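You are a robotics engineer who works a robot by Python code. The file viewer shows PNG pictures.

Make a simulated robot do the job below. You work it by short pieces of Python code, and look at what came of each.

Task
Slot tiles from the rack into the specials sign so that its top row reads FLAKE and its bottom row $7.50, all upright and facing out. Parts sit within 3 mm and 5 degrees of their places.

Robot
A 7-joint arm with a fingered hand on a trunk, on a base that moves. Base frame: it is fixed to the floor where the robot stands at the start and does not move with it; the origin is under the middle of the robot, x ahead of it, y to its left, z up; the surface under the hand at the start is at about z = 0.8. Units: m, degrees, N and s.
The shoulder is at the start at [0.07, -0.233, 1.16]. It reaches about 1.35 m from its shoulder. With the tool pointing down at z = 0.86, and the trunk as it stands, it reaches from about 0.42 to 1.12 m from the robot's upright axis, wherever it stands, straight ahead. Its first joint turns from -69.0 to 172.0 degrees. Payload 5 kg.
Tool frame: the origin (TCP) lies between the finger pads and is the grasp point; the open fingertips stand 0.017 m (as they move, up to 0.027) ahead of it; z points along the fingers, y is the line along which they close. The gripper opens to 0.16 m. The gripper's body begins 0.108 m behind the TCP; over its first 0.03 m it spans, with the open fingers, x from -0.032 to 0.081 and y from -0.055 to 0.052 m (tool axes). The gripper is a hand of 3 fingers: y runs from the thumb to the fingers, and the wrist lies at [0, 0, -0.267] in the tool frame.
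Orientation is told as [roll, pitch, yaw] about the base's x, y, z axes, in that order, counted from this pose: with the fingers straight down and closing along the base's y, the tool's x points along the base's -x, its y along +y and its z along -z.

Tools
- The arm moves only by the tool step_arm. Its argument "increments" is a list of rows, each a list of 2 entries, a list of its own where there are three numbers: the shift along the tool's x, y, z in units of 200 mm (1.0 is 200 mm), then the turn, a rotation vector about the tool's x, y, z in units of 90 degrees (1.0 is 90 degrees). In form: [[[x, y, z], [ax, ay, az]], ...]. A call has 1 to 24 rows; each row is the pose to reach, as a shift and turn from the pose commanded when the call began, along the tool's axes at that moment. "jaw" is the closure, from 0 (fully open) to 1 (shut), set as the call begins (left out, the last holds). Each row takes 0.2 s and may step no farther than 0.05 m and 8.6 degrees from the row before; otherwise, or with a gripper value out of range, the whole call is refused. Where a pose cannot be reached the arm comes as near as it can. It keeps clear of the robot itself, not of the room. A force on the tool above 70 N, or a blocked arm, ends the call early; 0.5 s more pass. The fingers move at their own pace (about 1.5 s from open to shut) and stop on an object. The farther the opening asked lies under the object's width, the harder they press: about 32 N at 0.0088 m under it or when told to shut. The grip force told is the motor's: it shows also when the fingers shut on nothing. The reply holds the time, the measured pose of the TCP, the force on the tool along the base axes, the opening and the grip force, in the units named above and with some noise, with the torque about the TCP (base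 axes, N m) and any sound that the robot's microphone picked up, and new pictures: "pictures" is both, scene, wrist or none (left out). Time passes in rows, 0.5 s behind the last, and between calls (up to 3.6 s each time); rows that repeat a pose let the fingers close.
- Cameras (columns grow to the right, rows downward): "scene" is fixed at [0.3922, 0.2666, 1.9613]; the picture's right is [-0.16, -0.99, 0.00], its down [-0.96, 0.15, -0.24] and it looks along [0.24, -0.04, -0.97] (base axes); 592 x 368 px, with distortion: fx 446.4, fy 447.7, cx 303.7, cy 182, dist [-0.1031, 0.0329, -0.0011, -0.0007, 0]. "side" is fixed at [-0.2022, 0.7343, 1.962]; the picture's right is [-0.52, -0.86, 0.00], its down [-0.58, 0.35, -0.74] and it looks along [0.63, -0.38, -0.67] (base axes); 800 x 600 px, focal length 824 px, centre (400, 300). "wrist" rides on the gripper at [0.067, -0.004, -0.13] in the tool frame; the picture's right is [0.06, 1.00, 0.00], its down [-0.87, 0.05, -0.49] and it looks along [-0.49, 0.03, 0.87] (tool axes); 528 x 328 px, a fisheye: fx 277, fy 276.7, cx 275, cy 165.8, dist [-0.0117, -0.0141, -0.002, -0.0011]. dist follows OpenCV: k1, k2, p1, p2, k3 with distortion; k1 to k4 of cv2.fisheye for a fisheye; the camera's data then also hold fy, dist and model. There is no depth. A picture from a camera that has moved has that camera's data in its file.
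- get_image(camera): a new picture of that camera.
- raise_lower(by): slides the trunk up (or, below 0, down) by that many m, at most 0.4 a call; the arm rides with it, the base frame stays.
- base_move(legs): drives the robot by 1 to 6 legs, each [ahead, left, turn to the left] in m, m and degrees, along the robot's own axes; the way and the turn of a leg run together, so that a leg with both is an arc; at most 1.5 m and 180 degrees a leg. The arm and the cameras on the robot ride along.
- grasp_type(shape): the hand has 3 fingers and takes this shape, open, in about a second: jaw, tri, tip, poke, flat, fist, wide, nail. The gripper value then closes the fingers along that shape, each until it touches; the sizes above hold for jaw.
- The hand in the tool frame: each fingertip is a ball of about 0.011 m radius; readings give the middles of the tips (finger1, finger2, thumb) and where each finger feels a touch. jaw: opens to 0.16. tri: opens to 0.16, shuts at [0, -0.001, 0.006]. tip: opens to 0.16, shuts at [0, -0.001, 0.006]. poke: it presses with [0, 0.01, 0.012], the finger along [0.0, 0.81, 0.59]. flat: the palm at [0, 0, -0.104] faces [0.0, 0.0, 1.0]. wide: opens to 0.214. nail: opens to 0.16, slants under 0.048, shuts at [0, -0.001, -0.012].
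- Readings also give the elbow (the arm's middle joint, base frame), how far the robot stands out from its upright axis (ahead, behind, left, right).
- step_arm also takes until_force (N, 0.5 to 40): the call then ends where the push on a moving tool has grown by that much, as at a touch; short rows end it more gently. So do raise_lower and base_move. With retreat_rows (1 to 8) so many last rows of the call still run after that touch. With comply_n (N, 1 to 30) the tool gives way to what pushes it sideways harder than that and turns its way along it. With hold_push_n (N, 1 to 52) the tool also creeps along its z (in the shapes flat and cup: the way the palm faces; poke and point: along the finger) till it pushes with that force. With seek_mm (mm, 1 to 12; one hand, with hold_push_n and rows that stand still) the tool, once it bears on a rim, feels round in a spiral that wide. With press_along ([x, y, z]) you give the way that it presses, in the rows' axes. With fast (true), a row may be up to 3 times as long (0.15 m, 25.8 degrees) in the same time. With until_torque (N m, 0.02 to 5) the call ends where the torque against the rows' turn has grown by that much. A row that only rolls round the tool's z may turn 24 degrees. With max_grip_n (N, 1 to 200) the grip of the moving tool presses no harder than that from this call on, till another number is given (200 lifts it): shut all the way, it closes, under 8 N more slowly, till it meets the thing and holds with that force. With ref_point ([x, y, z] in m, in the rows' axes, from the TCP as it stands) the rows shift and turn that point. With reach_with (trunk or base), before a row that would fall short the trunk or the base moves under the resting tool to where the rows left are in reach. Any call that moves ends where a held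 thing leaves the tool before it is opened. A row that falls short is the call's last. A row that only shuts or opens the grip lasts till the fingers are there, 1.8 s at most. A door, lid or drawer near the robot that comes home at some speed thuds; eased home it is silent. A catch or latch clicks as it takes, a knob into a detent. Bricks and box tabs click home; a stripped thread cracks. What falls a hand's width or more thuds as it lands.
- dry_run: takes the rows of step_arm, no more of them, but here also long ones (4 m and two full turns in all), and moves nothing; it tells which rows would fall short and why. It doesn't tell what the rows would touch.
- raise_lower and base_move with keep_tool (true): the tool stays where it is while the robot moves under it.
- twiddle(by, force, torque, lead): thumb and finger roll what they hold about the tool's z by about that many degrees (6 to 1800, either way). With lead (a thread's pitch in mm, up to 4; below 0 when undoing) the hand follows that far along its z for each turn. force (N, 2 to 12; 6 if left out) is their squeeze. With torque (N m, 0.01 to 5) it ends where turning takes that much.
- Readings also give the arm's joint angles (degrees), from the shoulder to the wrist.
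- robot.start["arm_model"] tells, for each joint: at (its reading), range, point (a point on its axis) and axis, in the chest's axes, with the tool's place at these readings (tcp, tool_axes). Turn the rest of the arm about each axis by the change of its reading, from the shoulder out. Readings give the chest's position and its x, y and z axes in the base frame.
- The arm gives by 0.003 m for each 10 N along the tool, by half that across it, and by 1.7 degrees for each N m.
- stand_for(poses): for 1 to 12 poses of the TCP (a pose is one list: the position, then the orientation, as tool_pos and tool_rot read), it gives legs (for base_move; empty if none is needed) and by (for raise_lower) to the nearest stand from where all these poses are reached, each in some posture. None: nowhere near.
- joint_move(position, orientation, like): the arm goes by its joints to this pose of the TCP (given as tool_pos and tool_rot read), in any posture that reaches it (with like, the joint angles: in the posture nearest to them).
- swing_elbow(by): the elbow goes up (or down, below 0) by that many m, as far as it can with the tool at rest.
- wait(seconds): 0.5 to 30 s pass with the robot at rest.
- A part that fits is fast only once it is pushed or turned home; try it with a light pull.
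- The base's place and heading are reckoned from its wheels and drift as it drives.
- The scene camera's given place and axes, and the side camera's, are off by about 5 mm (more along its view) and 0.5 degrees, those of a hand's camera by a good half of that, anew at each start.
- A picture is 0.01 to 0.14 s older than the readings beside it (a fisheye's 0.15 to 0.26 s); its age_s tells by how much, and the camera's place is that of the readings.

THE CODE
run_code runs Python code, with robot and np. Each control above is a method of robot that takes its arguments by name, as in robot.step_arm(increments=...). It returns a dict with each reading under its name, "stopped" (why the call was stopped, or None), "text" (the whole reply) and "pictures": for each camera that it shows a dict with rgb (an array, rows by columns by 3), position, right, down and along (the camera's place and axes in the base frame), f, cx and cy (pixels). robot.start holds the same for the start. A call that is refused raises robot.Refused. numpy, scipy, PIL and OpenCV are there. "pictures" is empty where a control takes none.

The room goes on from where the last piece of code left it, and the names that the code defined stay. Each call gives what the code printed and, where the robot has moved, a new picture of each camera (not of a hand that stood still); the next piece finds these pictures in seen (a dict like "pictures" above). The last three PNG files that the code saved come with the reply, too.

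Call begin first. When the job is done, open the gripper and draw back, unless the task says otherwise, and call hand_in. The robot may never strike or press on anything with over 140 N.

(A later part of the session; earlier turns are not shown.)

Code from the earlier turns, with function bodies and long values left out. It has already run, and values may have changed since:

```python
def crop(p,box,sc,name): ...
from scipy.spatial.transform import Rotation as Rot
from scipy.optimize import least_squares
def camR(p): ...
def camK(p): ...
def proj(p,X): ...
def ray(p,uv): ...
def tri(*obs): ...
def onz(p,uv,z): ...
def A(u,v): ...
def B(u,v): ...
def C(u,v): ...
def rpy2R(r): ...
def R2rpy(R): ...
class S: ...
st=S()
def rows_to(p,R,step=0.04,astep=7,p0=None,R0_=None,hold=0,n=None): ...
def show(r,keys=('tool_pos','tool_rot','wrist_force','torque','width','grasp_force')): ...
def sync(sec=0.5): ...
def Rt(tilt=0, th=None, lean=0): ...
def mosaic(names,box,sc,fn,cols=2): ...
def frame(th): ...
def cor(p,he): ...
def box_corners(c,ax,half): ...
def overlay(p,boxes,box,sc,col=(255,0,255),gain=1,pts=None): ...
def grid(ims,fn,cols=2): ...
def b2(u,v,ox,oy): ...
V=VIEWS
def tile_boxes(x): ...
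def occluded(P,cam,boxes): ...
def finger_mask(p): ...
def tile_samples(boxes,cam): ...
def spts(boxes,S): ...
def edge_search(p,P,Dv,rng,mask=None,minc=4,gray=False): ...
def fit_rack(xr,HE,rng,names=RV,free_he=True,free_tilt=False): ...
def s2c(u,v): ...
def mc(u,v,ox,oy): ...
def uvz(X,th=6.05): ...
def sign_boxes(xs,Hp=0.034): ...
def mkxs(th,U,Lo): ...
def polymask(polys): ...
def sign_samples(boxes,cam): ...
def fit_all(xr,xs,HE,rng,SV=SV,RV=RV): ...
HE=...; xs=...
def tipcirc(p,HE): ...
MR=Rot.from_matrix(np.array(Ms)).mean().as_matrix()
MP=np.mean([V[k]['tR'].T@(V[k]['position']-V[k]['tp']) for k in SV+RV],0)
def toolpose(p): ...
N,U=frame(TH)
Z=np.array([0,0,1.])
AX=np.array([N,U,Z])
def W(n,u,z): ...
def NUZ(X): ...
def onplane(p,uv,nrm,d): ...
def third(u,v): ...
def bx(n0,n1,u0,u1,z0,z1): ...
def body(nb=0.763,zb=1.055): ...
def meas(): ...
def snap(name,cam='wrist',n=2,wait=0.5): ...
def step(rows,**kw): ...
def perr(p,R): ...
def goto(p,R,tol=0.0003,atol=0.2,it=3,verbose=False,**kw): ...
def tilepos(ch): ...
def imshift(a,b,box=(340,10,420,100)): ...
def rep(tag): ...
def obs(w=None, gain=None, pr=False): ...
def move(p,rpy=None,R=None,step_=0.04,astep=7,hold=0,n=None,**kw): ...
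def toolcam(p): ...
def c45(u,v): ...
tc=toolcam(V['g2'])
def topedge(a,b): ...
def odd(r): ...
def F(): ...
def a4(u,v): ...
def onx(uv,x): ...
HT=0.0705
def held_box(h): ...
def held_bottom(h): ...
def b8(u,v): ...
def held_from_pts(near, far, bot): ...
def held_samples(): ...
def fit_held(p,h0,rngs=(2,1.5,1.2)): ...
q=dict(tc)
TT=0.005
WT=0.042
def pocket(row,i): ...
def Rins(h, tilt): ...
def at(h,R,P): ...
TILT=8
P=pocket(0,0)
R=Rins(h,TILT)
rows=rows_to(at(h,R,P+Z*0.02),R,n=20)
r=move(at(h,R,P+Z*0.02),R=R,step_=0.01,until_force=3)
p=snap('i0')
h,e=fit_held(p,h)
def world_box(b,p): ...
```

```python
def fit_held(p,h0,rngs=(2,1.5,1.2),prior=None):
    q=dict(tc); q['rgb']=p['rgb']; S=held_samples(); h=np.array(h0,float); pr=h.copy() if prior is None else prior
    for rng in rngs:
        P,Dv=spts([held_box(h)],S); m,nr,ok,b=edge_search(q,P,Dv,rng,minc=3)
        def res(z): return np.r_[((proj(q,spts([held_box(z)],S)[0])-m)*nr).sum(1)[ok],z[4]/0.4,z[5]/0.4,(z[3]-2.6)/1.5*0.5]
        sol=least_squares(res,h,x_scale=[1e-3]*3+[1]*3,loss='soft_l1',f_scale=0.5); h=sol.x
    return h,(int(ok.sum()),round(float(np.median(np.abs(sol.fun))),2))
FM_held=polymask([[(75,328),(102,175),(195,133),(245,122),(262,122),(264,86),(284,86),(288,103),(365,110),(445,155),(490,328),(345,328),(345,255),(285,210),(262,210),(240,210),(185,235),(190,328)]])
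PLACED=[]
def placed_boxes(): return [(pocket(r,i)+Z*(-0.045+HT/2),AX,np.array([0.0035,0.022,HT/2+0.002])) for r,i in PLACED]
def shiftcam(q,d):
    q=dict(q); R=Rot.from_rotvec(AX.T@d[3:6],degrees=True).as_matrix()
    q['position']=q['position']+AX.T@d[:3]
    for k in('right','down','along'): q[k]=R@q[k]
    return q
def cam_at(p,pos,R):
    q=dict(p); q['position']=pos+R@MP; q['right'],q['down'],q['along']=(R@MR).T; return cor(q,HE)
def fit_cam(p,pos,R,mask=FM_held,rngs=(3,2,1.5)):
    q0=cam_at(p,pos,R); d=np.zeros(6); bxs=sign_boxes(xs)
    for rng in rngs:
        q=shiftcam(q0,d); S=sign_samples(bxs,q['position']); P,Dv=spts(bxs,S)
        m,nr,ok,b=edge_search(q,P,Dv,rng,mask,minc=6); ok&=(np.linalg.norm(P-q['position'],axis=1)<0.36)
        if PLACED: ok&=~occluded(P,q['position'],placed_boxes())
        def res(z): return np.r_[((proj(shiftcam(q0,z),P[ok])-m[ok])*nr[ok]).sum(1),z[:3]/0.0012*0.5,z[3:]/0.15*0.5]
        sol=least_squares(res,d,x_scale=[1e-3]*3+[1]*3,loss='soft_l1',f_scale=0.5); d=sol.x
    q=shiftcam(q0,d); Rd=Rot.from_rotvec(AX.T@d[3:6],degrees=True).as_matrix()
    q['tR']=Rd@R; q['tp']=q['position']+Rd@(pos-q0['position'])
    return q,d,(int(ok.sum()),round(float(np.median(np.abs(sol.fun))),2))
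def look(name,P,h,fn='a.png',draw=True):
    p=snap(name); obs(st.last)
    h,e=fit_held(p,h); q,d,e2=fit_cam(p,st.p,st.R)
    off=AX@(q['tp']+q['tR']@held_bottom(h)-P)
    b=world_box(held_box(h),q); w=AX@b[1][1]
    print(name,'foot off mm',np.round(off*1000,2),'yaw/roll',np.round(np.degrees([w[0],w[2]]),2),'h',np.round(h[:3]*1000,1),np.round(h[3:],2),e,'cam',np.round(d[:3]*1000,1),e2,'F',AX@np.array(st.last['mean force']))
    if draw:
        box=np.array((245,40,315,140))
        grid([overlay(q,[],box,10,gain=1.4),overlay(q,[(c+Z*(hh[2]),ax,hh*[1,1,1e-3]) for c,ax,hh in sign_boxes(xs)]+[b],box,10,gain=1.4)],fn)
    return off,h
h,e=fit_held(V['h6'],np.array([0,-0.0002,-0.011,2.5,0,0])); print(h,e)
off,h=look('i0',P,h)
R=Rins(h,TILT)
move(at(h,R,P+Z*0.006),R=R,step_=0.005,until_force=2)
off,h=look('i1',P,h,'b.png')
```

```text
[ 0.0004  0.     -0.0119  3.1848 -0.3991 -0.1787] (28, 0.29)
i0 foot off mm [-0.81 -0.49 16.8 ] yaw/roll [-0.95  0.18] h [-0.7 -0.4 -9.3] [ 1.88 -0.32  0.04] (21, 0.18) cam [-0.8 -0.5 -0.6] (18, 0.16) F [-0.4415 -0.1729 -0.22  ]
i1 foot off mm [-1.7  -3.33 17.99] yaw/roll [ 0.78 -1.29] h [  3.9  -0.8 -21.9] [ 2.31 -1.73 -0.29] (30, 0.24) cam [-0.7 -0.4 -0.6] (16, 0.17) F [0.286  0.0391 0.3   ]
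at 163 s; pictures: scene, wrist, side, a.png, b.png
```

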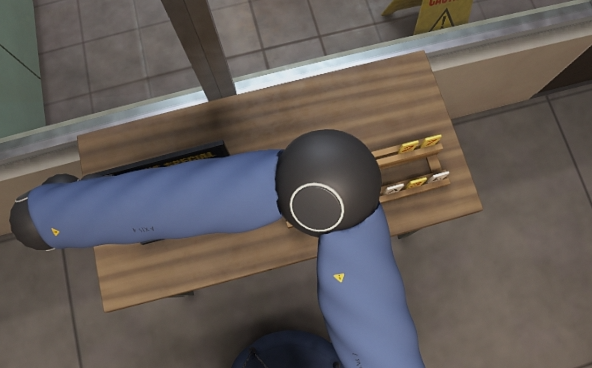

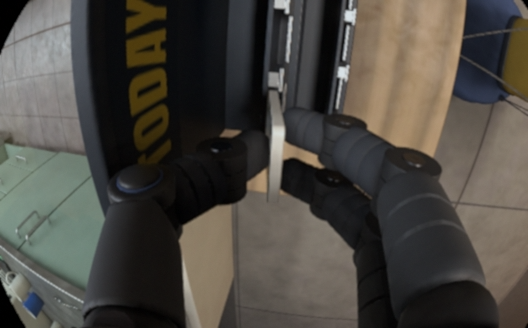

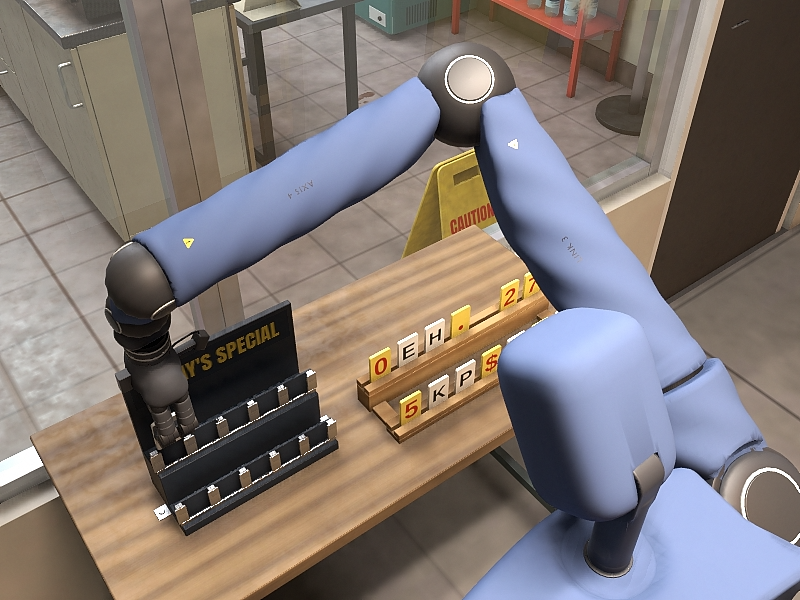

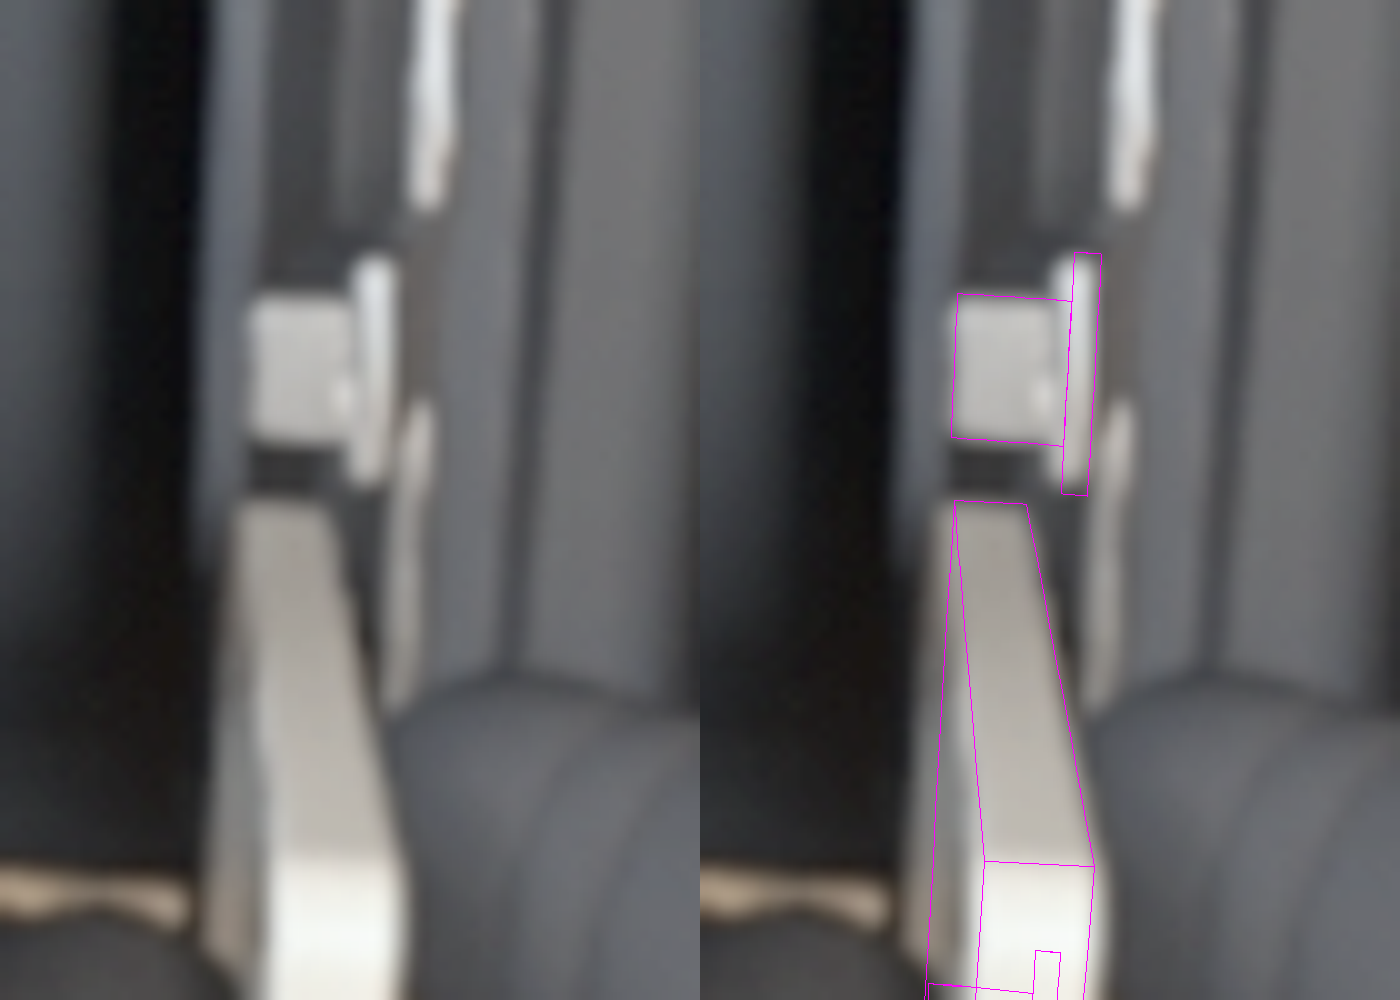

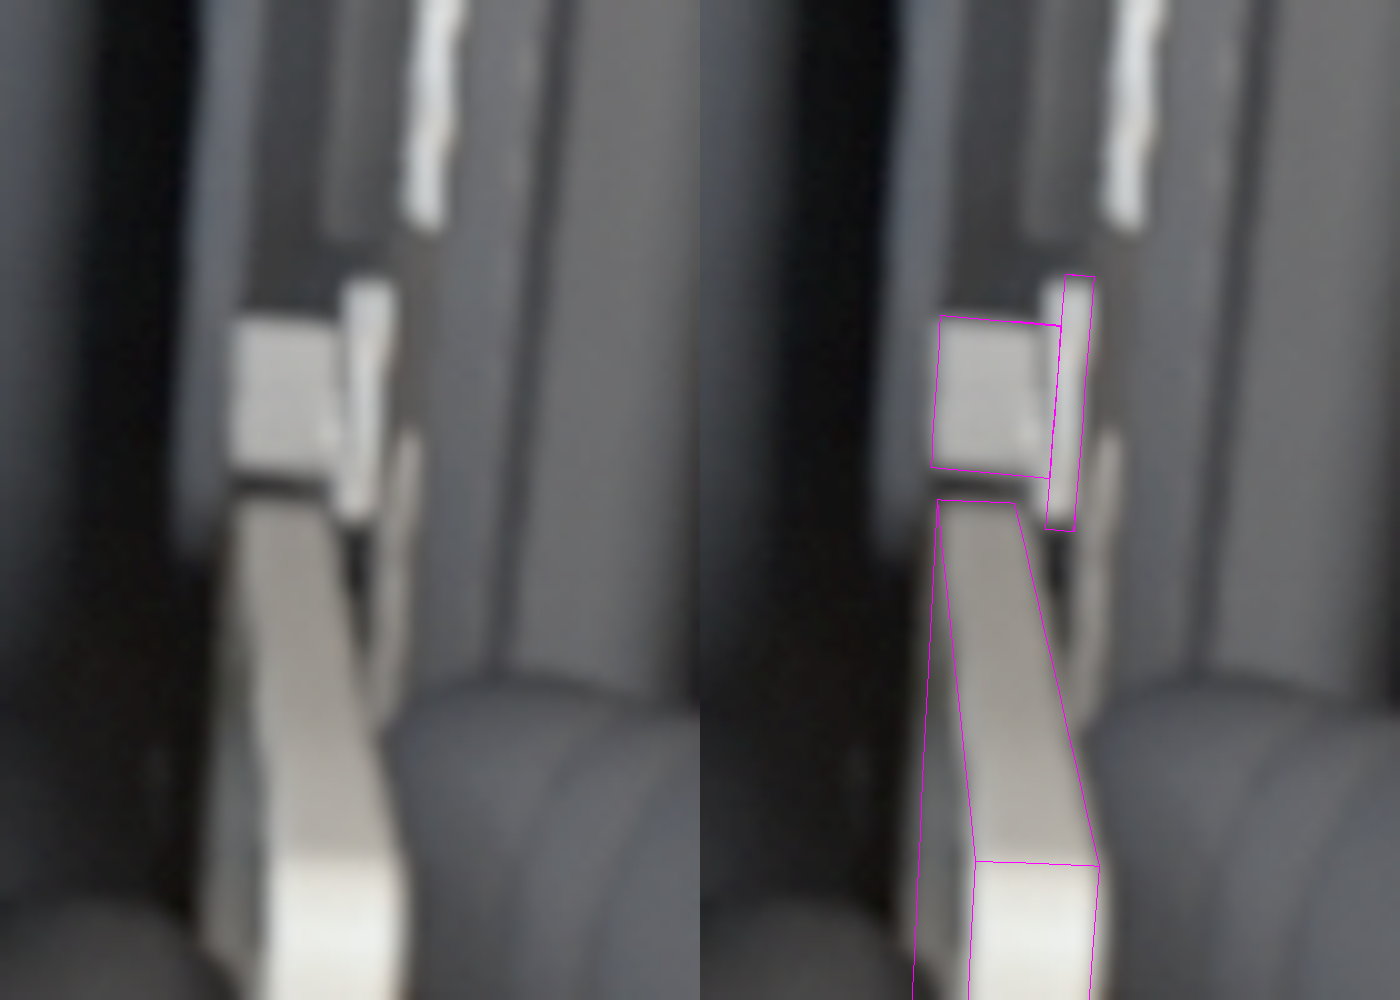

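```python
TT=0.0055
def fit_held(p,h0,rngs=(2,1.5,1.5),sz=0.0007,sx=0.001):
    q=dict(tc); q['rgb']=p['rgb']; S=held_samples(); h=np.array(h0,float); pr=h.copy(); dT=0
    def hb(z):
        c,ax,hh=held_box(z[:6]); return (c,ax,hh+[z[6]/2,0,0])
    h=np.r_[h,0]
    for rng in rngs:
        P,Dv=spts([hb(h)],S); m,nr,ok,b=edge_search(q,P,Dv,rng,minc=4)
        def res(z): return np.r_[((proj(q,spts([hb(z)],S)[0])-m)*nr).sum(1)[ok]]
        def full(z):
            r=res(z); r=np.sign(r)*np.sqrt(2*0.25*(np.sqrt(1+r*r/0.25)-1))
            return np.r_[r,(z[0]-pr[0])/sx,(z[2]-pr[2])/sz,z[4]/0.4,z[5]/0.4,(z[3]-2.6)/3,z[6]/0.001]
        sol=least_squares(full,h,x_scale=[1e-3]*3+[1]*3+[1e-3]); h=sol.x
    return h[:6],(int(ok.sum()),round(float(np.median(np.abs(res(h)))),2),round(h[6]*1000,2))
h,e=fit_held(V['h6'],np.array([0,-0.0002,-0.011,2.5,0,0])); print(h,held_bottom(h),e)
for k in('i0','i1'):
    hh,e=fit_held(V[k],h); print(hh,held_bottom(hh),e)
def pocket(row,i):
    k=2 if row==0 else 5
    return W(xs[k]+0.0005,xs[k+1]+(2-i)*xs[1],xs[k+2])
P=pocket(0,0); H0=h.copy()
off,h=look('i1',P,H0,'b.png')
```

```text
[ 0.     -0.0002 -0.0111  2.0661 -0.2871 -0.0524] [-0.0003 -0.0027  0.0593] (30, 0.21, np.float64(0.19))
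[-0.0001 -0.0005 -0.0107  2.5123 -0.2272 -0.1479] [-0.0004 -0.0036  0.0597] (35, 0.35, np.float64(0.24))
[ 0.0001 -0.0005 -0.0111  2.5489 -0.0052 -0.1402] [ 0.0001 -0.0037  0.0593] (28, 0.29, np.float64(0.19))
i1 foot off mm [-0.57 -1.66  7.39] yaw/roll [0.4  0.39] h [  0.1  -0.5 -11.1] [ 2.58 -0.   -0.13] (28, 0.29, np.float64(0.2)) cam [-0.5 -0.4 -0.4] (16, 0.17) F [ 0.0396 -0.6482 -0.37  ]
at 163 s; pictures: scene, wrist, side, b.png
```

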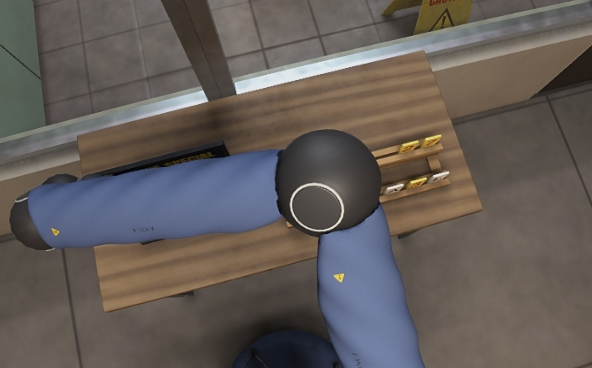

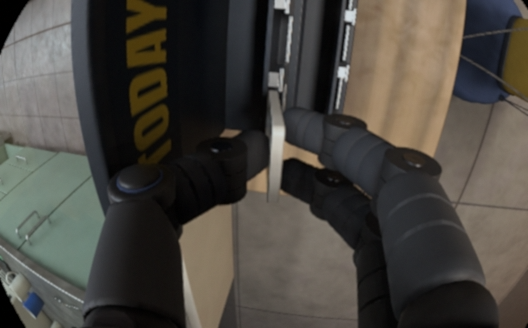

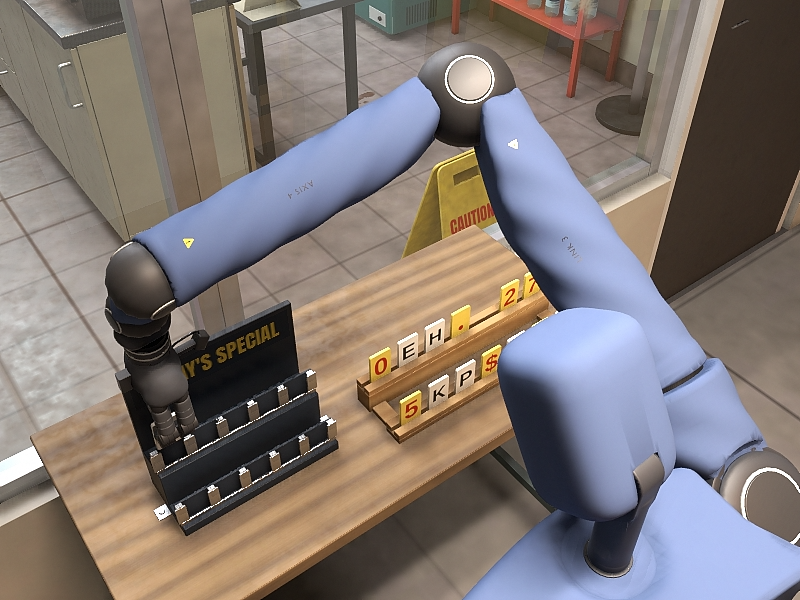

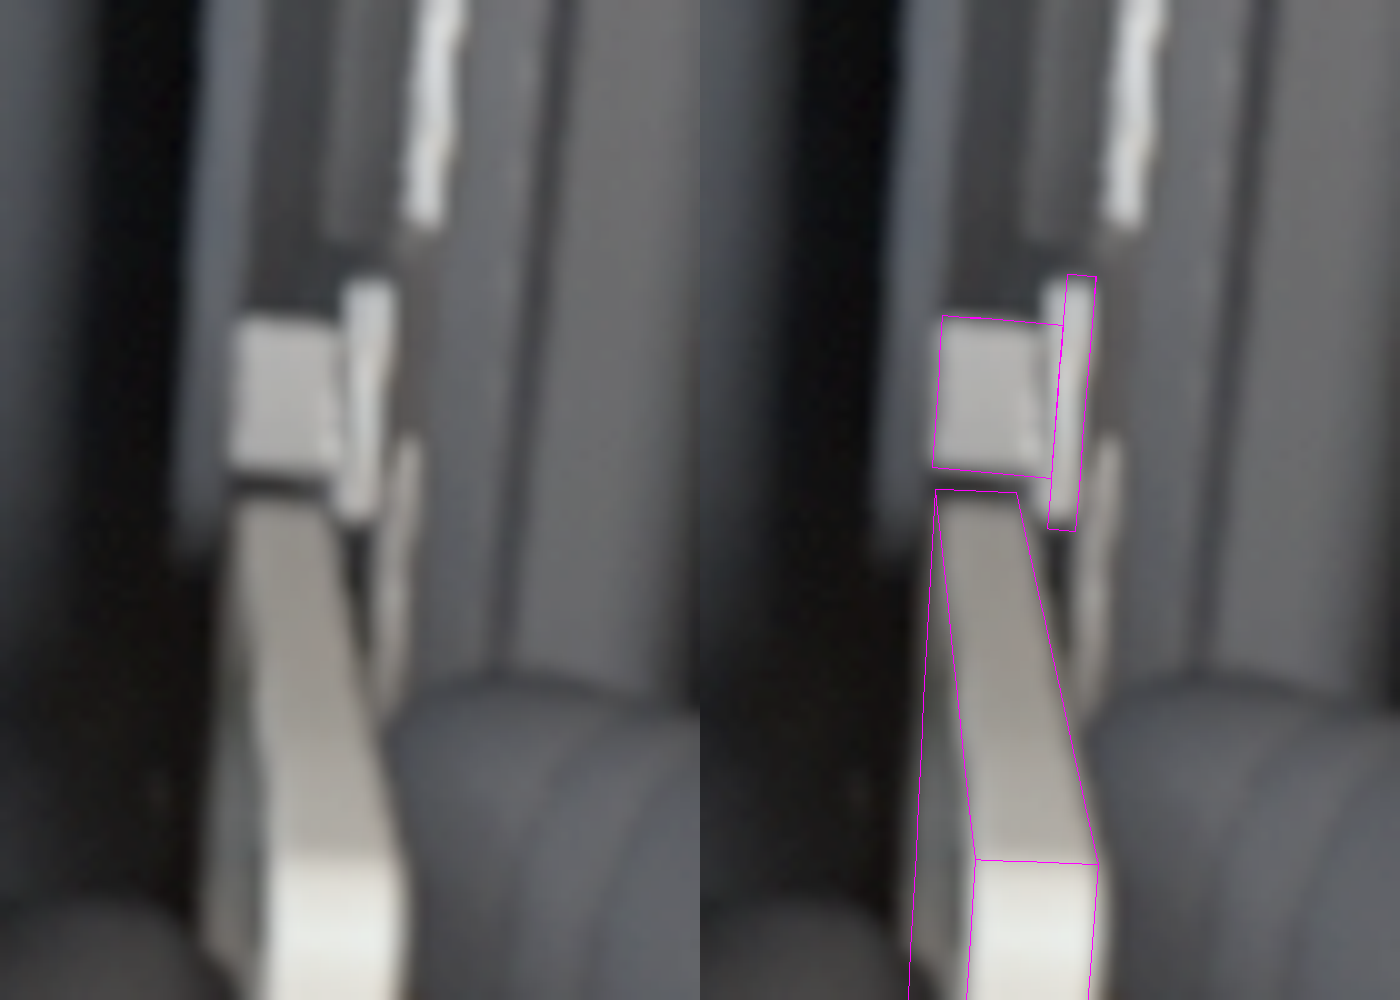

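```python
def move(p,rpy=None,R=None,step_=0.04,astep=7,hold=0,n=None,**kw):
    if R is None: R=st.R if rpy is None else rpy2R(rpy)
    p=np.array(p,float)
    rows=rows_to(p,R,step_,astep,n=n)
    if len(rows)+hold>24:
        rv=Rot.from_matrix(st.R.T@R).as_rotvec()
        r=move((st.p+p)/2,R=st.R@Rot.from_rotvec(rv/2).as_matrix(),step_=step_,astep=astep,**kw)
        if r['stopped']: return r
        return move(p,R=R,step_=step_,astep=astep,hold=hold,**kw)
    r=step(rows+[rows[-1]]*hold,**kw)
    if r['stopped']:
        print('  STOPPED at',NUZ(r['tool_pos']),'F',AX@np.array(r['wrist_force']))
        # the command lies on the line, as far as the tool got
        d=p-st.p; a,b=meas(); m=0.5*(a+np.array(r['tool_pos'])); t=np.clip((m-st.p)@d/max(d@d,1e-12),0,1)
        st.p=st.p+t*d; st.R=st.R@Rot.from_rotvec(t*Rot.from_matrix(st.R.T@R).as_rotvec()).as_matrix(); st.k=min(st.k,1)
    else: st.p=p; st.R=R.copy()
    return r
move(st.p+W(0.0005,0.001,-0.005),n=2,until_force=2)
off,h=look('i2',P,H0,'a.png')
move(st.p+W(0.0,0.0,-0.006),n=4,until_force=1.5)
off,h=look('i3',P,H0,'b.png')
```

```text
i2 foot off mm [-0.86  0.22  2.28] yaw/roll [0.47 0.06] h [ -0.1  -0.5 -11. ] [ 2.49 -0.33 -0.12] (31, 0.3, np.float64(0.23)) cam [-1.1 -0.2 -0.2] (16, 0.11) F [-0.312  -0.3682 -0.25  ]
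  >> ["stopped in row 4: the force on the tool changed by as much as was asked; the commanded pose now lies on the row's line, as far along as the tool got"]
  STOPPED at [0.7013 0.557  0.996 ] F [ 0.5188  0.1443 -0.1   ]
i3 foot off mm [-0.11 -1.27 -0.29] yaw/roll [0.31 0.65] h [  0.3  -0.  -11.2] [ 4.13  0.27 -0.03] (29, 0.16, np.float64(0.21)) cam [-1.1 -0.6 -0.8] (16, 0.18) F [ 0.4841 -0.2643 -0.25  ]
at 166 s; pictures: scene, wrist, side, a.png, b.png
```

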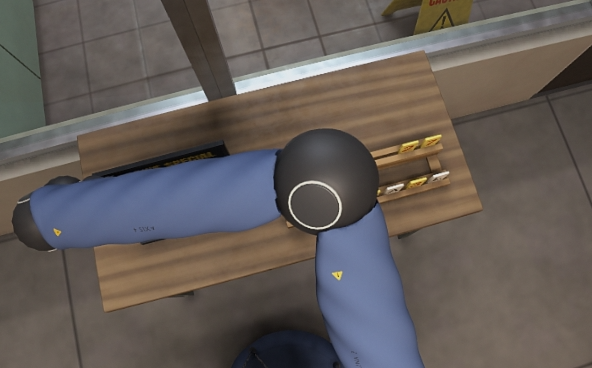

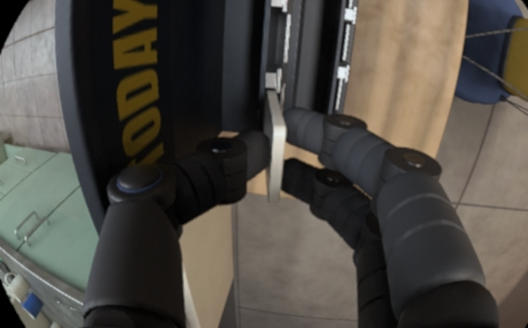

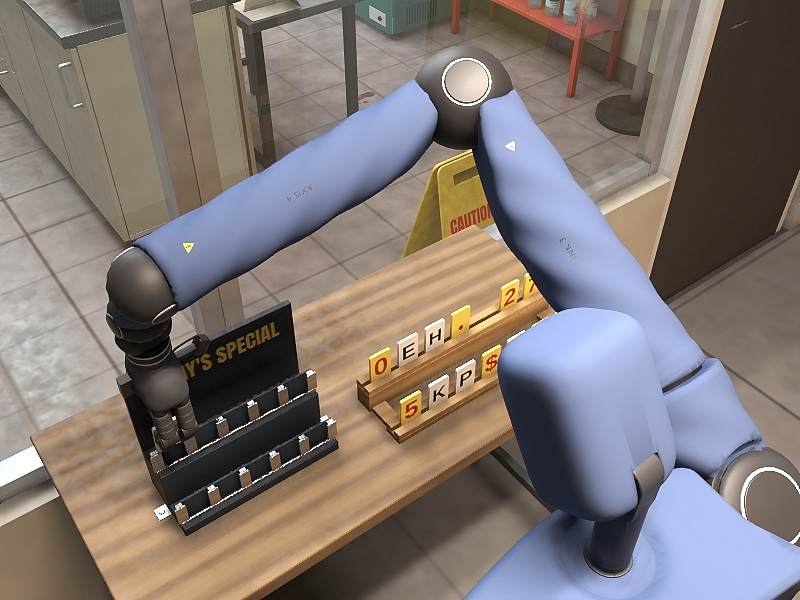

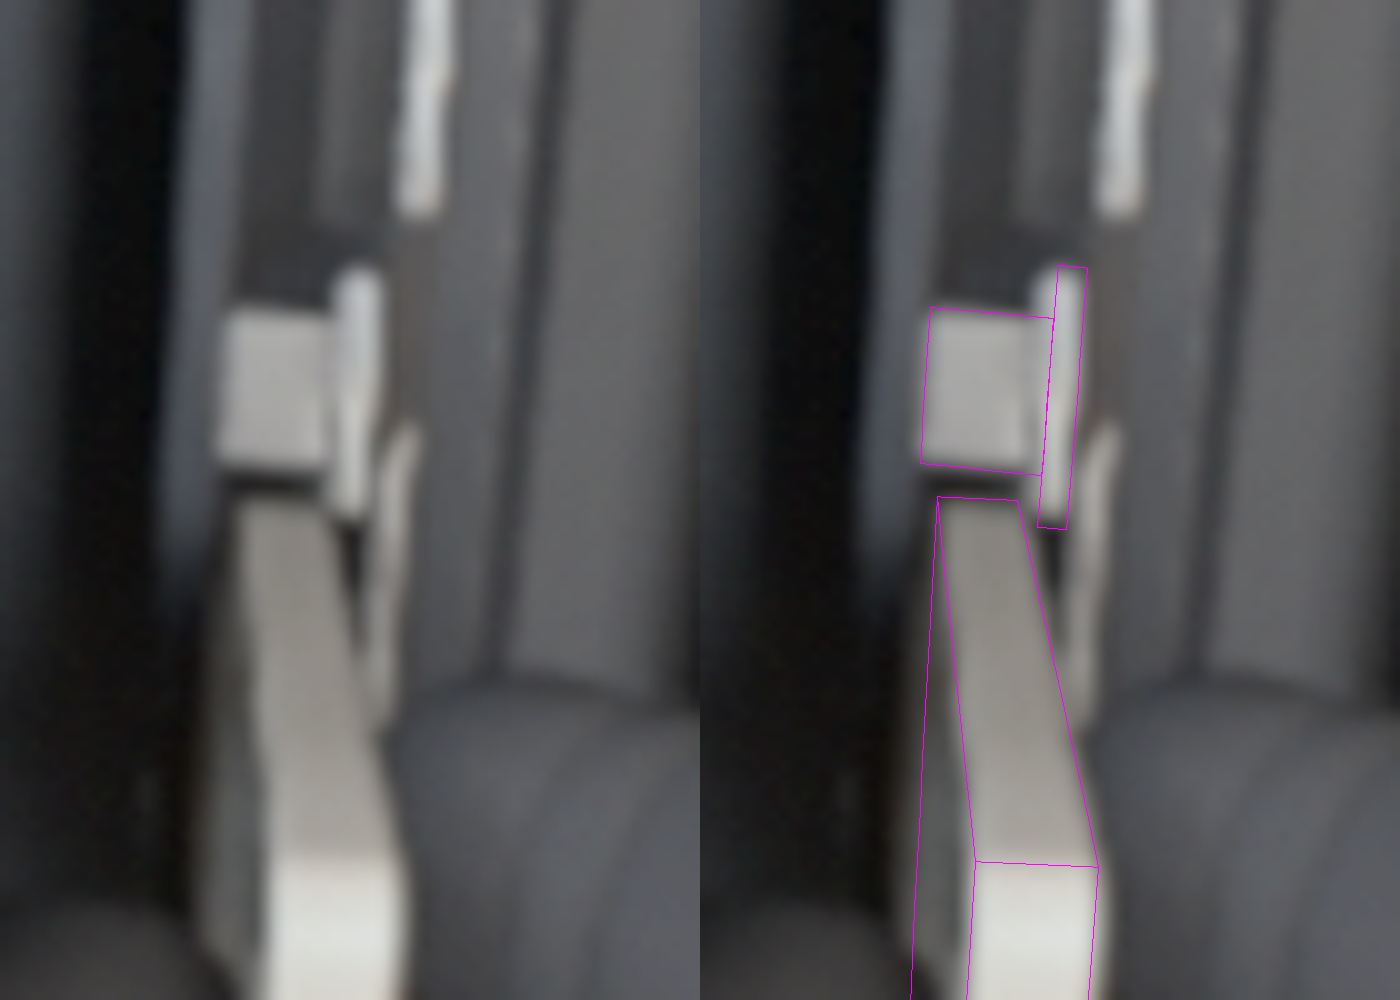

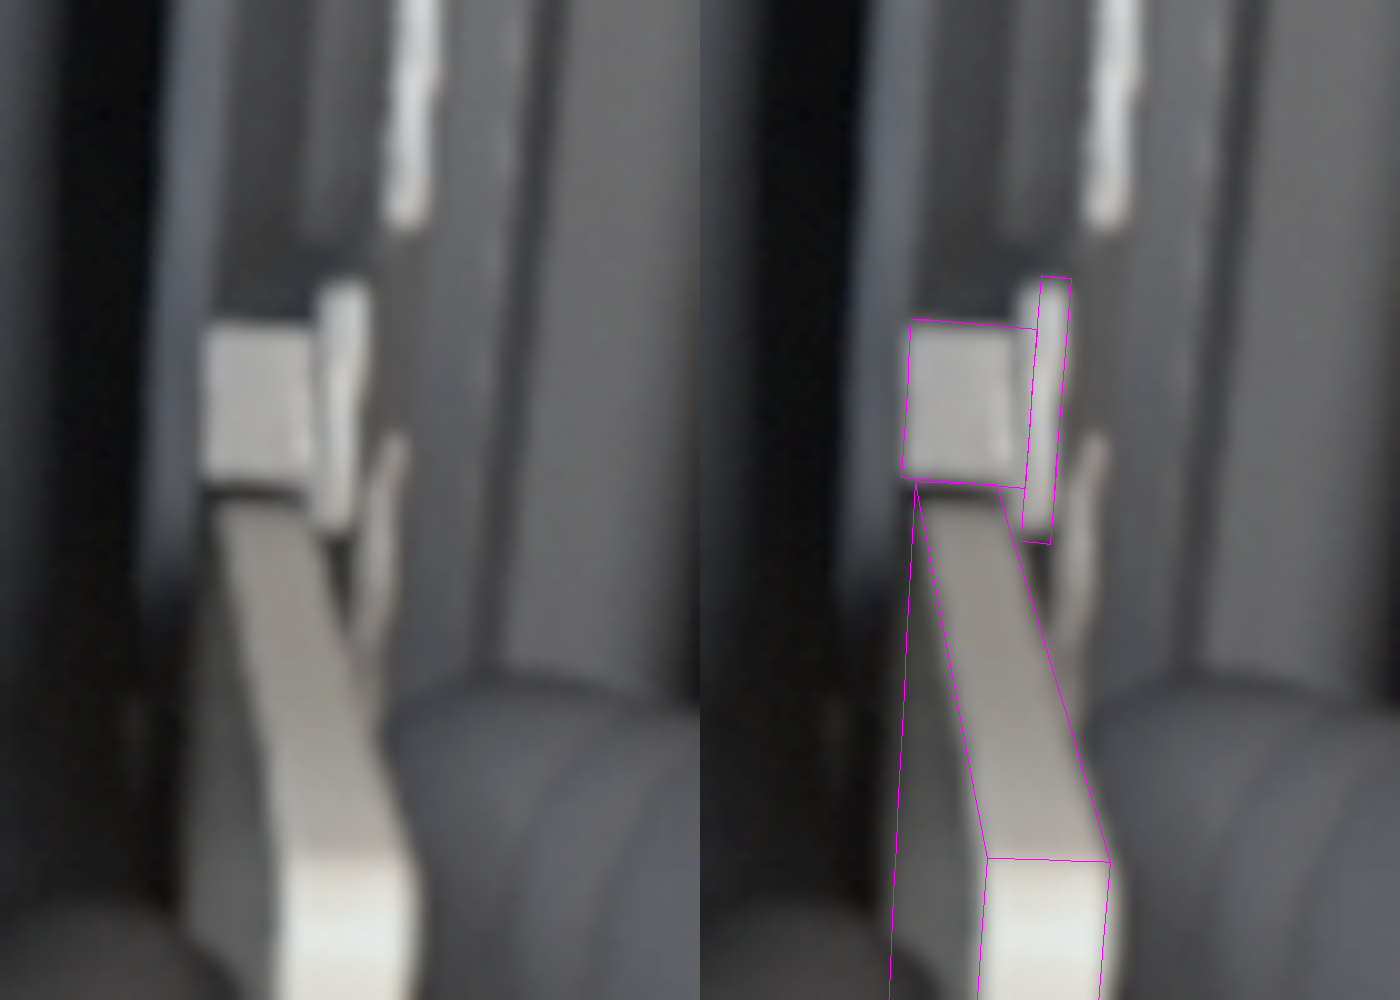

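```python
move(st.p+W(0.0022,0.0003,-0.003),n=3,until_force=2)
off,h=look('i4',P,H0,'a.png')
move(st.p+W(0.0008,0.0,-0.004),n=3,until_force=2)
off,h=look('i5',P,H0,'b.png')
```

```text
>> ["stopped in row 2: the force on the tool changed by as much as was asked; the commanded pose now lies on the row's line, as far along as the tool got"]
  STOPPED at [0.7015 0.5576 0.9943] F [ 1.2705 -0.3404 -0.2   ]
i4 foot off mm [-0.15 -0.3  -0.58] yaw/roll [0.42 0.45] h [ -0.    0.1 -11.1] [ 4.2  -0.01 -0.05] (28, 0.09, np.float64(0.09)) cam [-1.1 -0.6 -0.5] (16, 0.19) F [ 0.4383 -0.6818 -0.45  ]
i5 foot off mm [ 0.61 -0.7  -4.78] yaw/roll [0.4  0.25] h [  0.1   0.  -11. ] [ 3.9  -0.18 -0.01] (32, 0.2, np.float64(0.2)) cam [-0.4 -1.1 -0.5] (16, 0.1) F [ 0.2519 -0.088  -0.55  ]
at 169 s; pictures: scene, wrist, side, a.png, b.png
```

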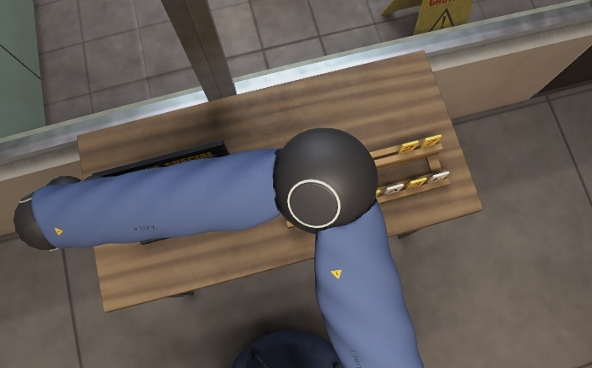

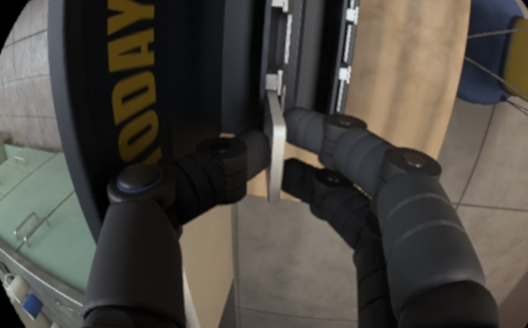

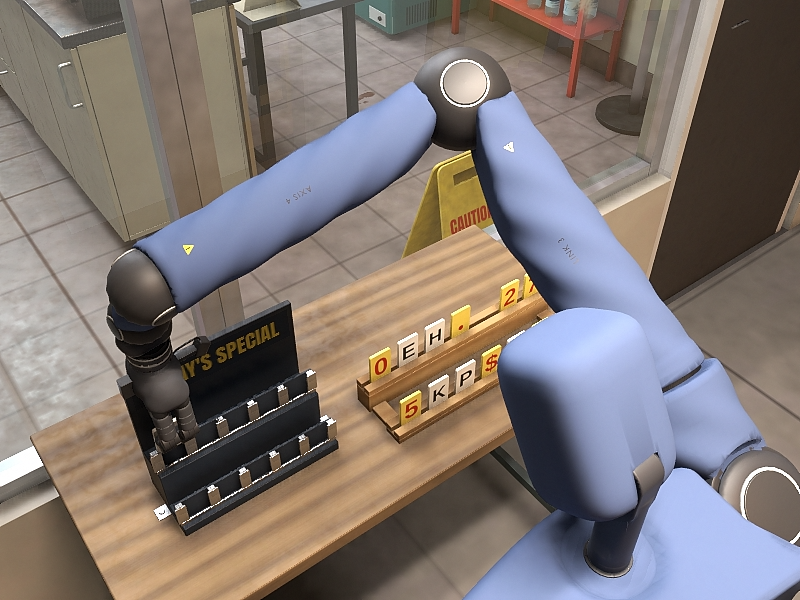

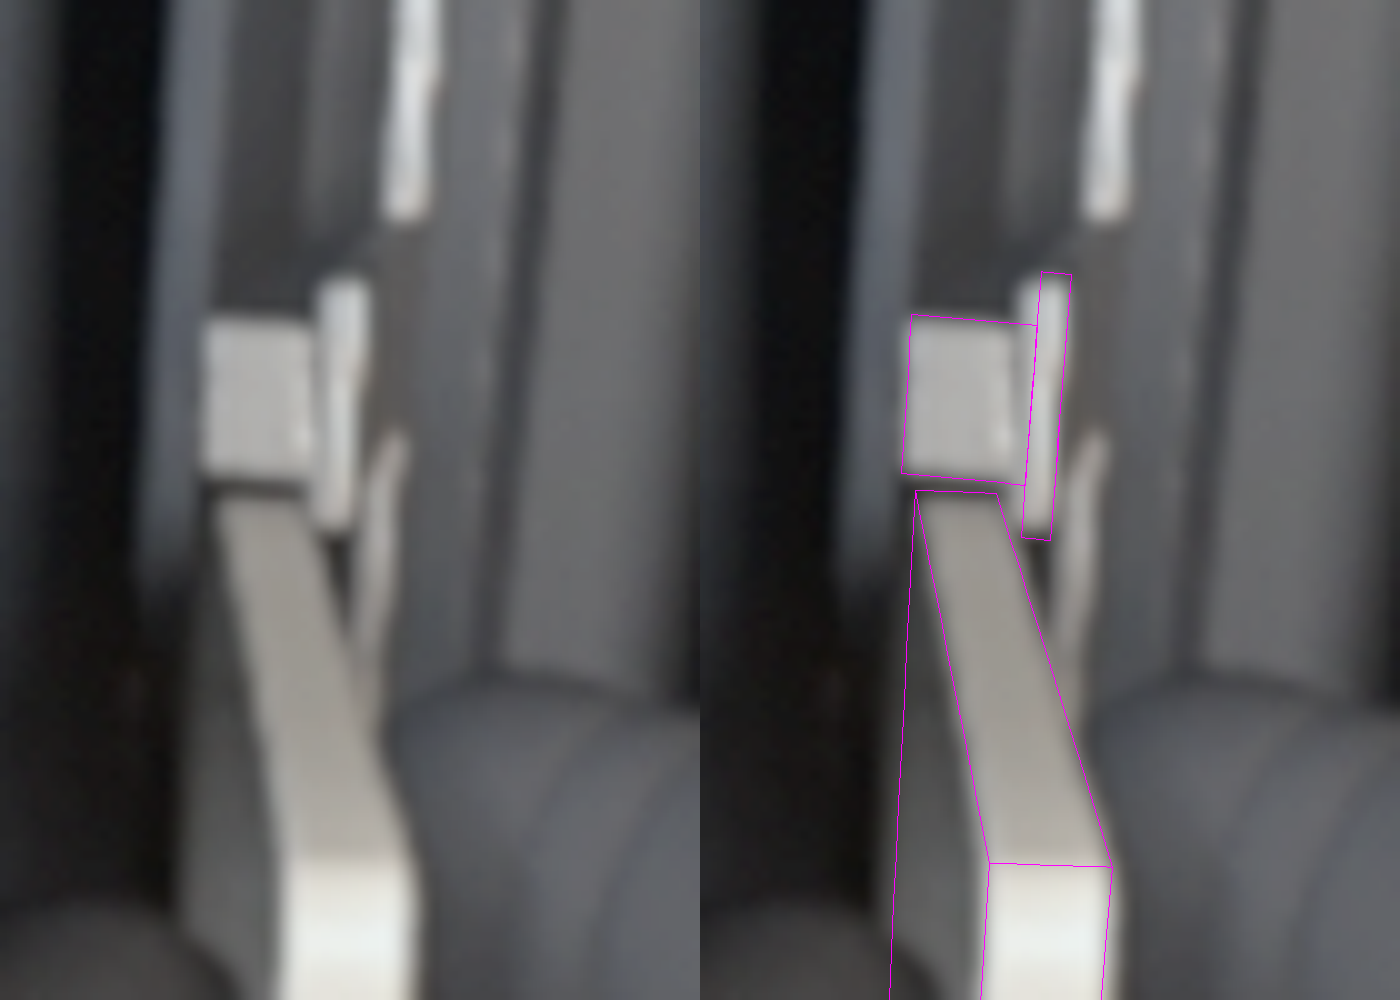

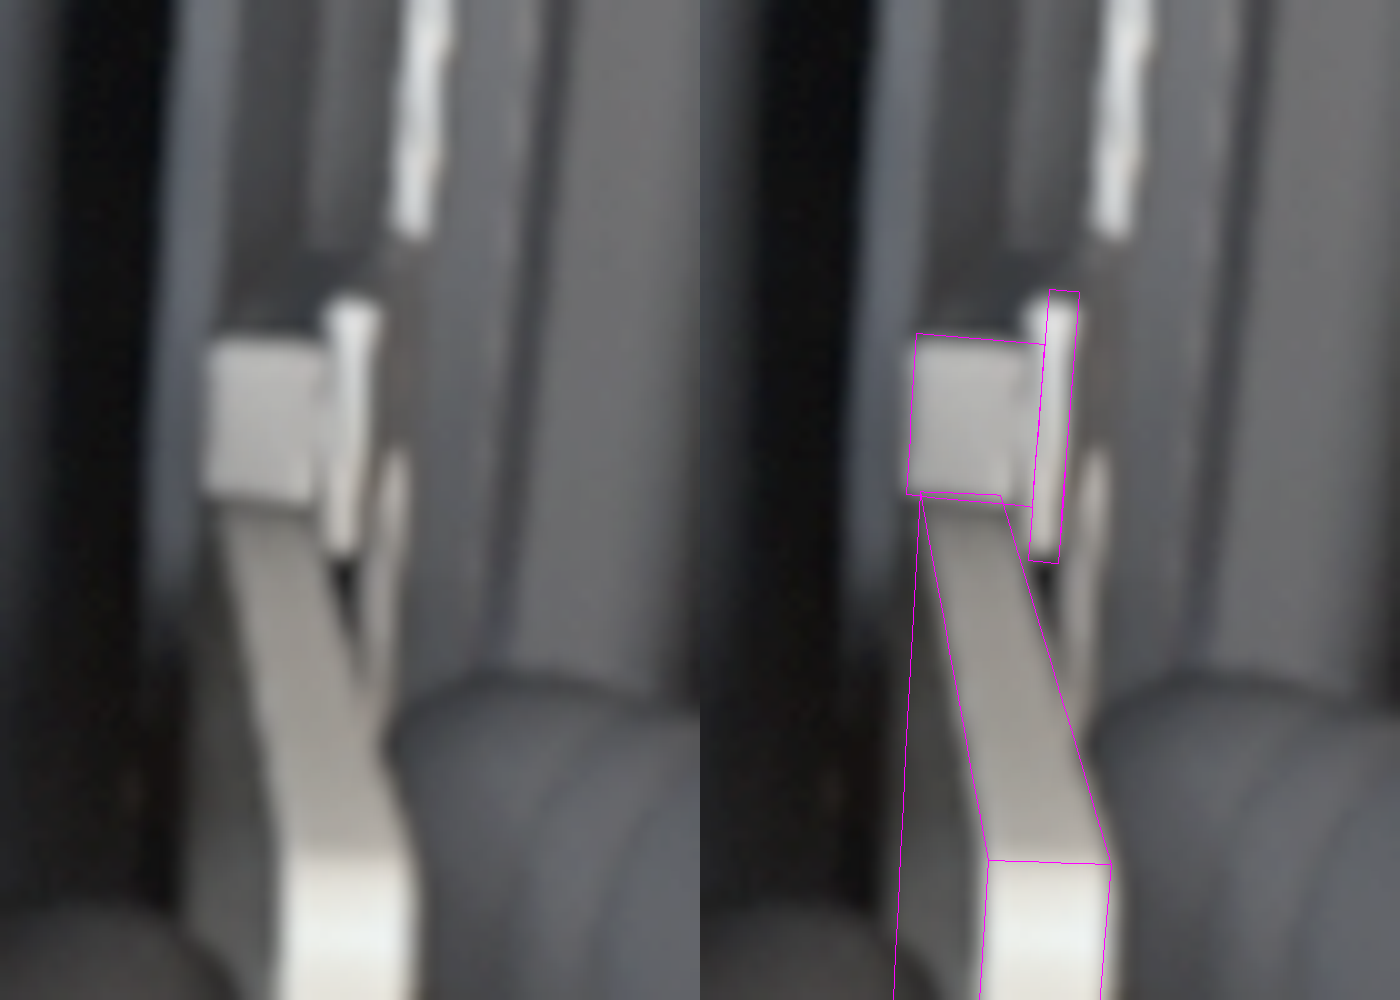

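```python
def lean(dt,dp,**kw):
    # lean the hand further toward the robot about the fingertips, and shift
    g=np.array([0,0,0.005]); R=Rot.from_rotvec(-U*np.radians(dt)).as_matrix()@st.R
    return move(st.p+st.R@g+dp-R@g,R=R,**kw)
def knuckle(): return NUZ(st.p+st.R@np.array([0,-0.049,-0.049]))+[0.012,0,0]
lean(3,W(0.003,0.0003,-0.007),n=5,until_force=3.5)
off,h=look('i6',P,H0,'a.png'); print(knuckle(),st.last['torque'])
```

```text
>> ["stopped in row 5: the force on the tool changed by as much as was asked; the commanded pose now lies on the row's line, as far along as the tool got"]
  STOPPED at [0.7045 0.5563 0.9877] F [-0.2192 -1.0826  0.5   ]
i6 foot off mm [ 1.19 -0.17 -9.36] yaw/roll [0.36 0.06] h [ -0.2  -1.5 -11. ] [-0.45 -0.38  0.04] (30, 0.27, np.float64(0.45)) cam [ 0.2 -0.9 -1.1] (16, 0.23) F [-0.2072 -0.9732  0.25  ]
[0.7561 0.5572 1.0441] [-0.03, 0.03, 0.0]
at 171 s; pictures: scene, wrist, side, a.png
```

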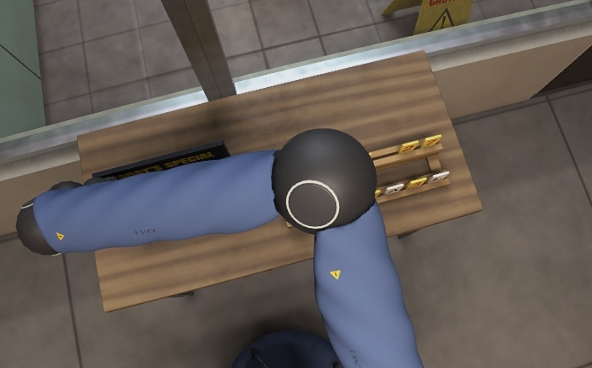

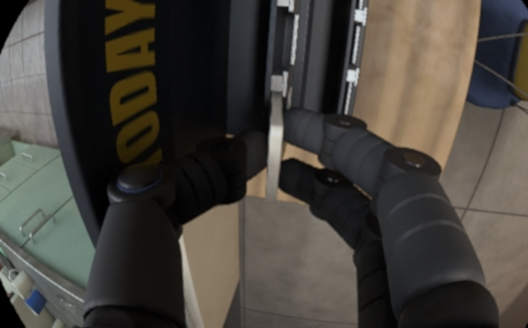

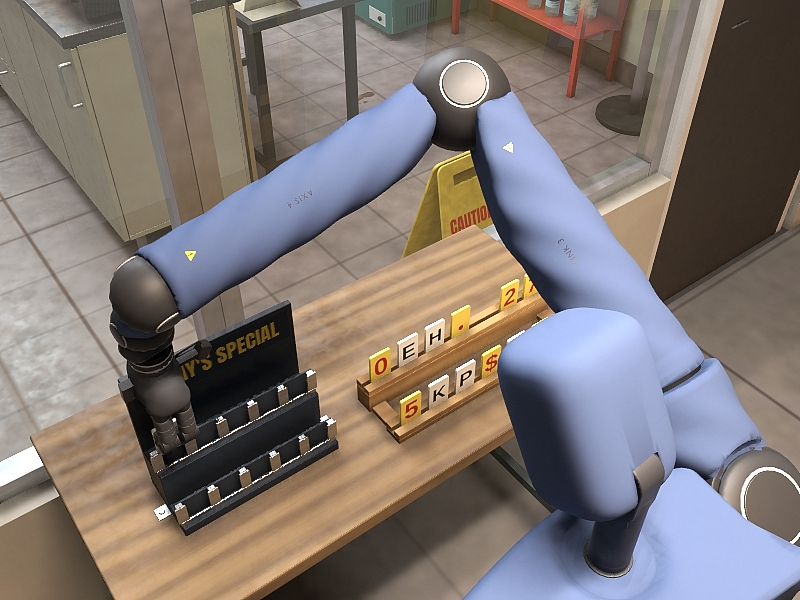

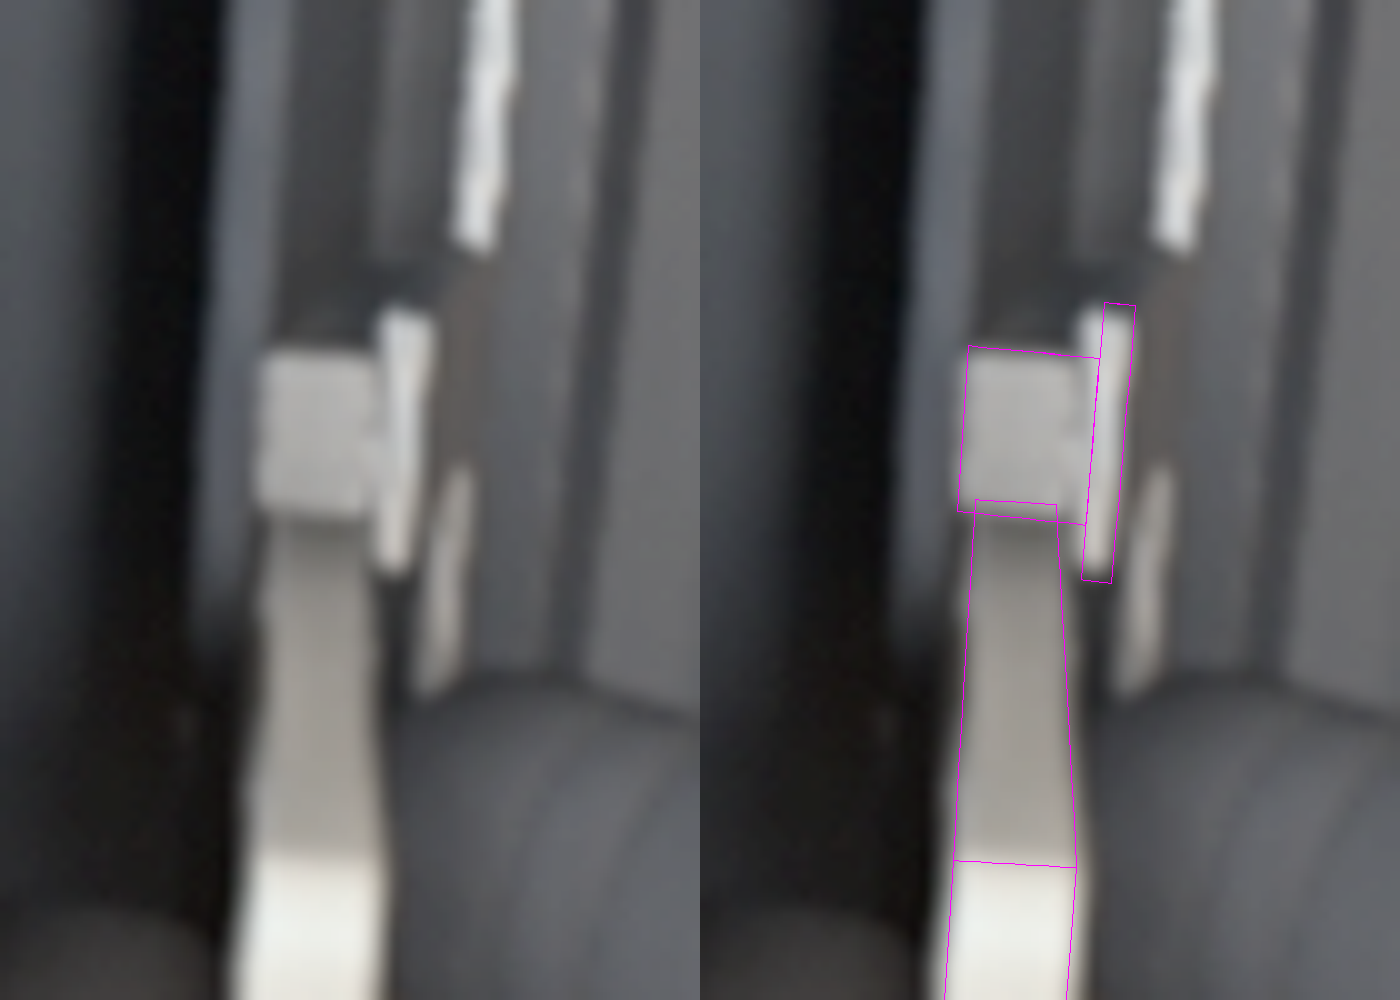

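```python
lean(1.5,W(0.003,0.0,-0.002),n=3,until_force=4)
move(st.p+W(0.0005,0,-0.003),n=3,until_force=3.5)
off,h=look('i7',P,H0,'a.png'); print(knuckle(),st.last['torque'])
```

```text
i7 foot off mm [  8.29  -1.62 -12.85] yaw/roll [0.37 0.64] h [  0.2  -0.5 -10.9] [2.62 0.06 0.  ] (15, 0.42, np.float64(-0.39)) cam [ 0.1 -0.9 -0.4] (15, 0.25) F [-3.2331  0.5152  2.97  ]
[0.7575 0.5571 1.0403] [-0.03, -0.08, 0.0]
at 174 s; pictures: scene, wrist, side, a.png
```

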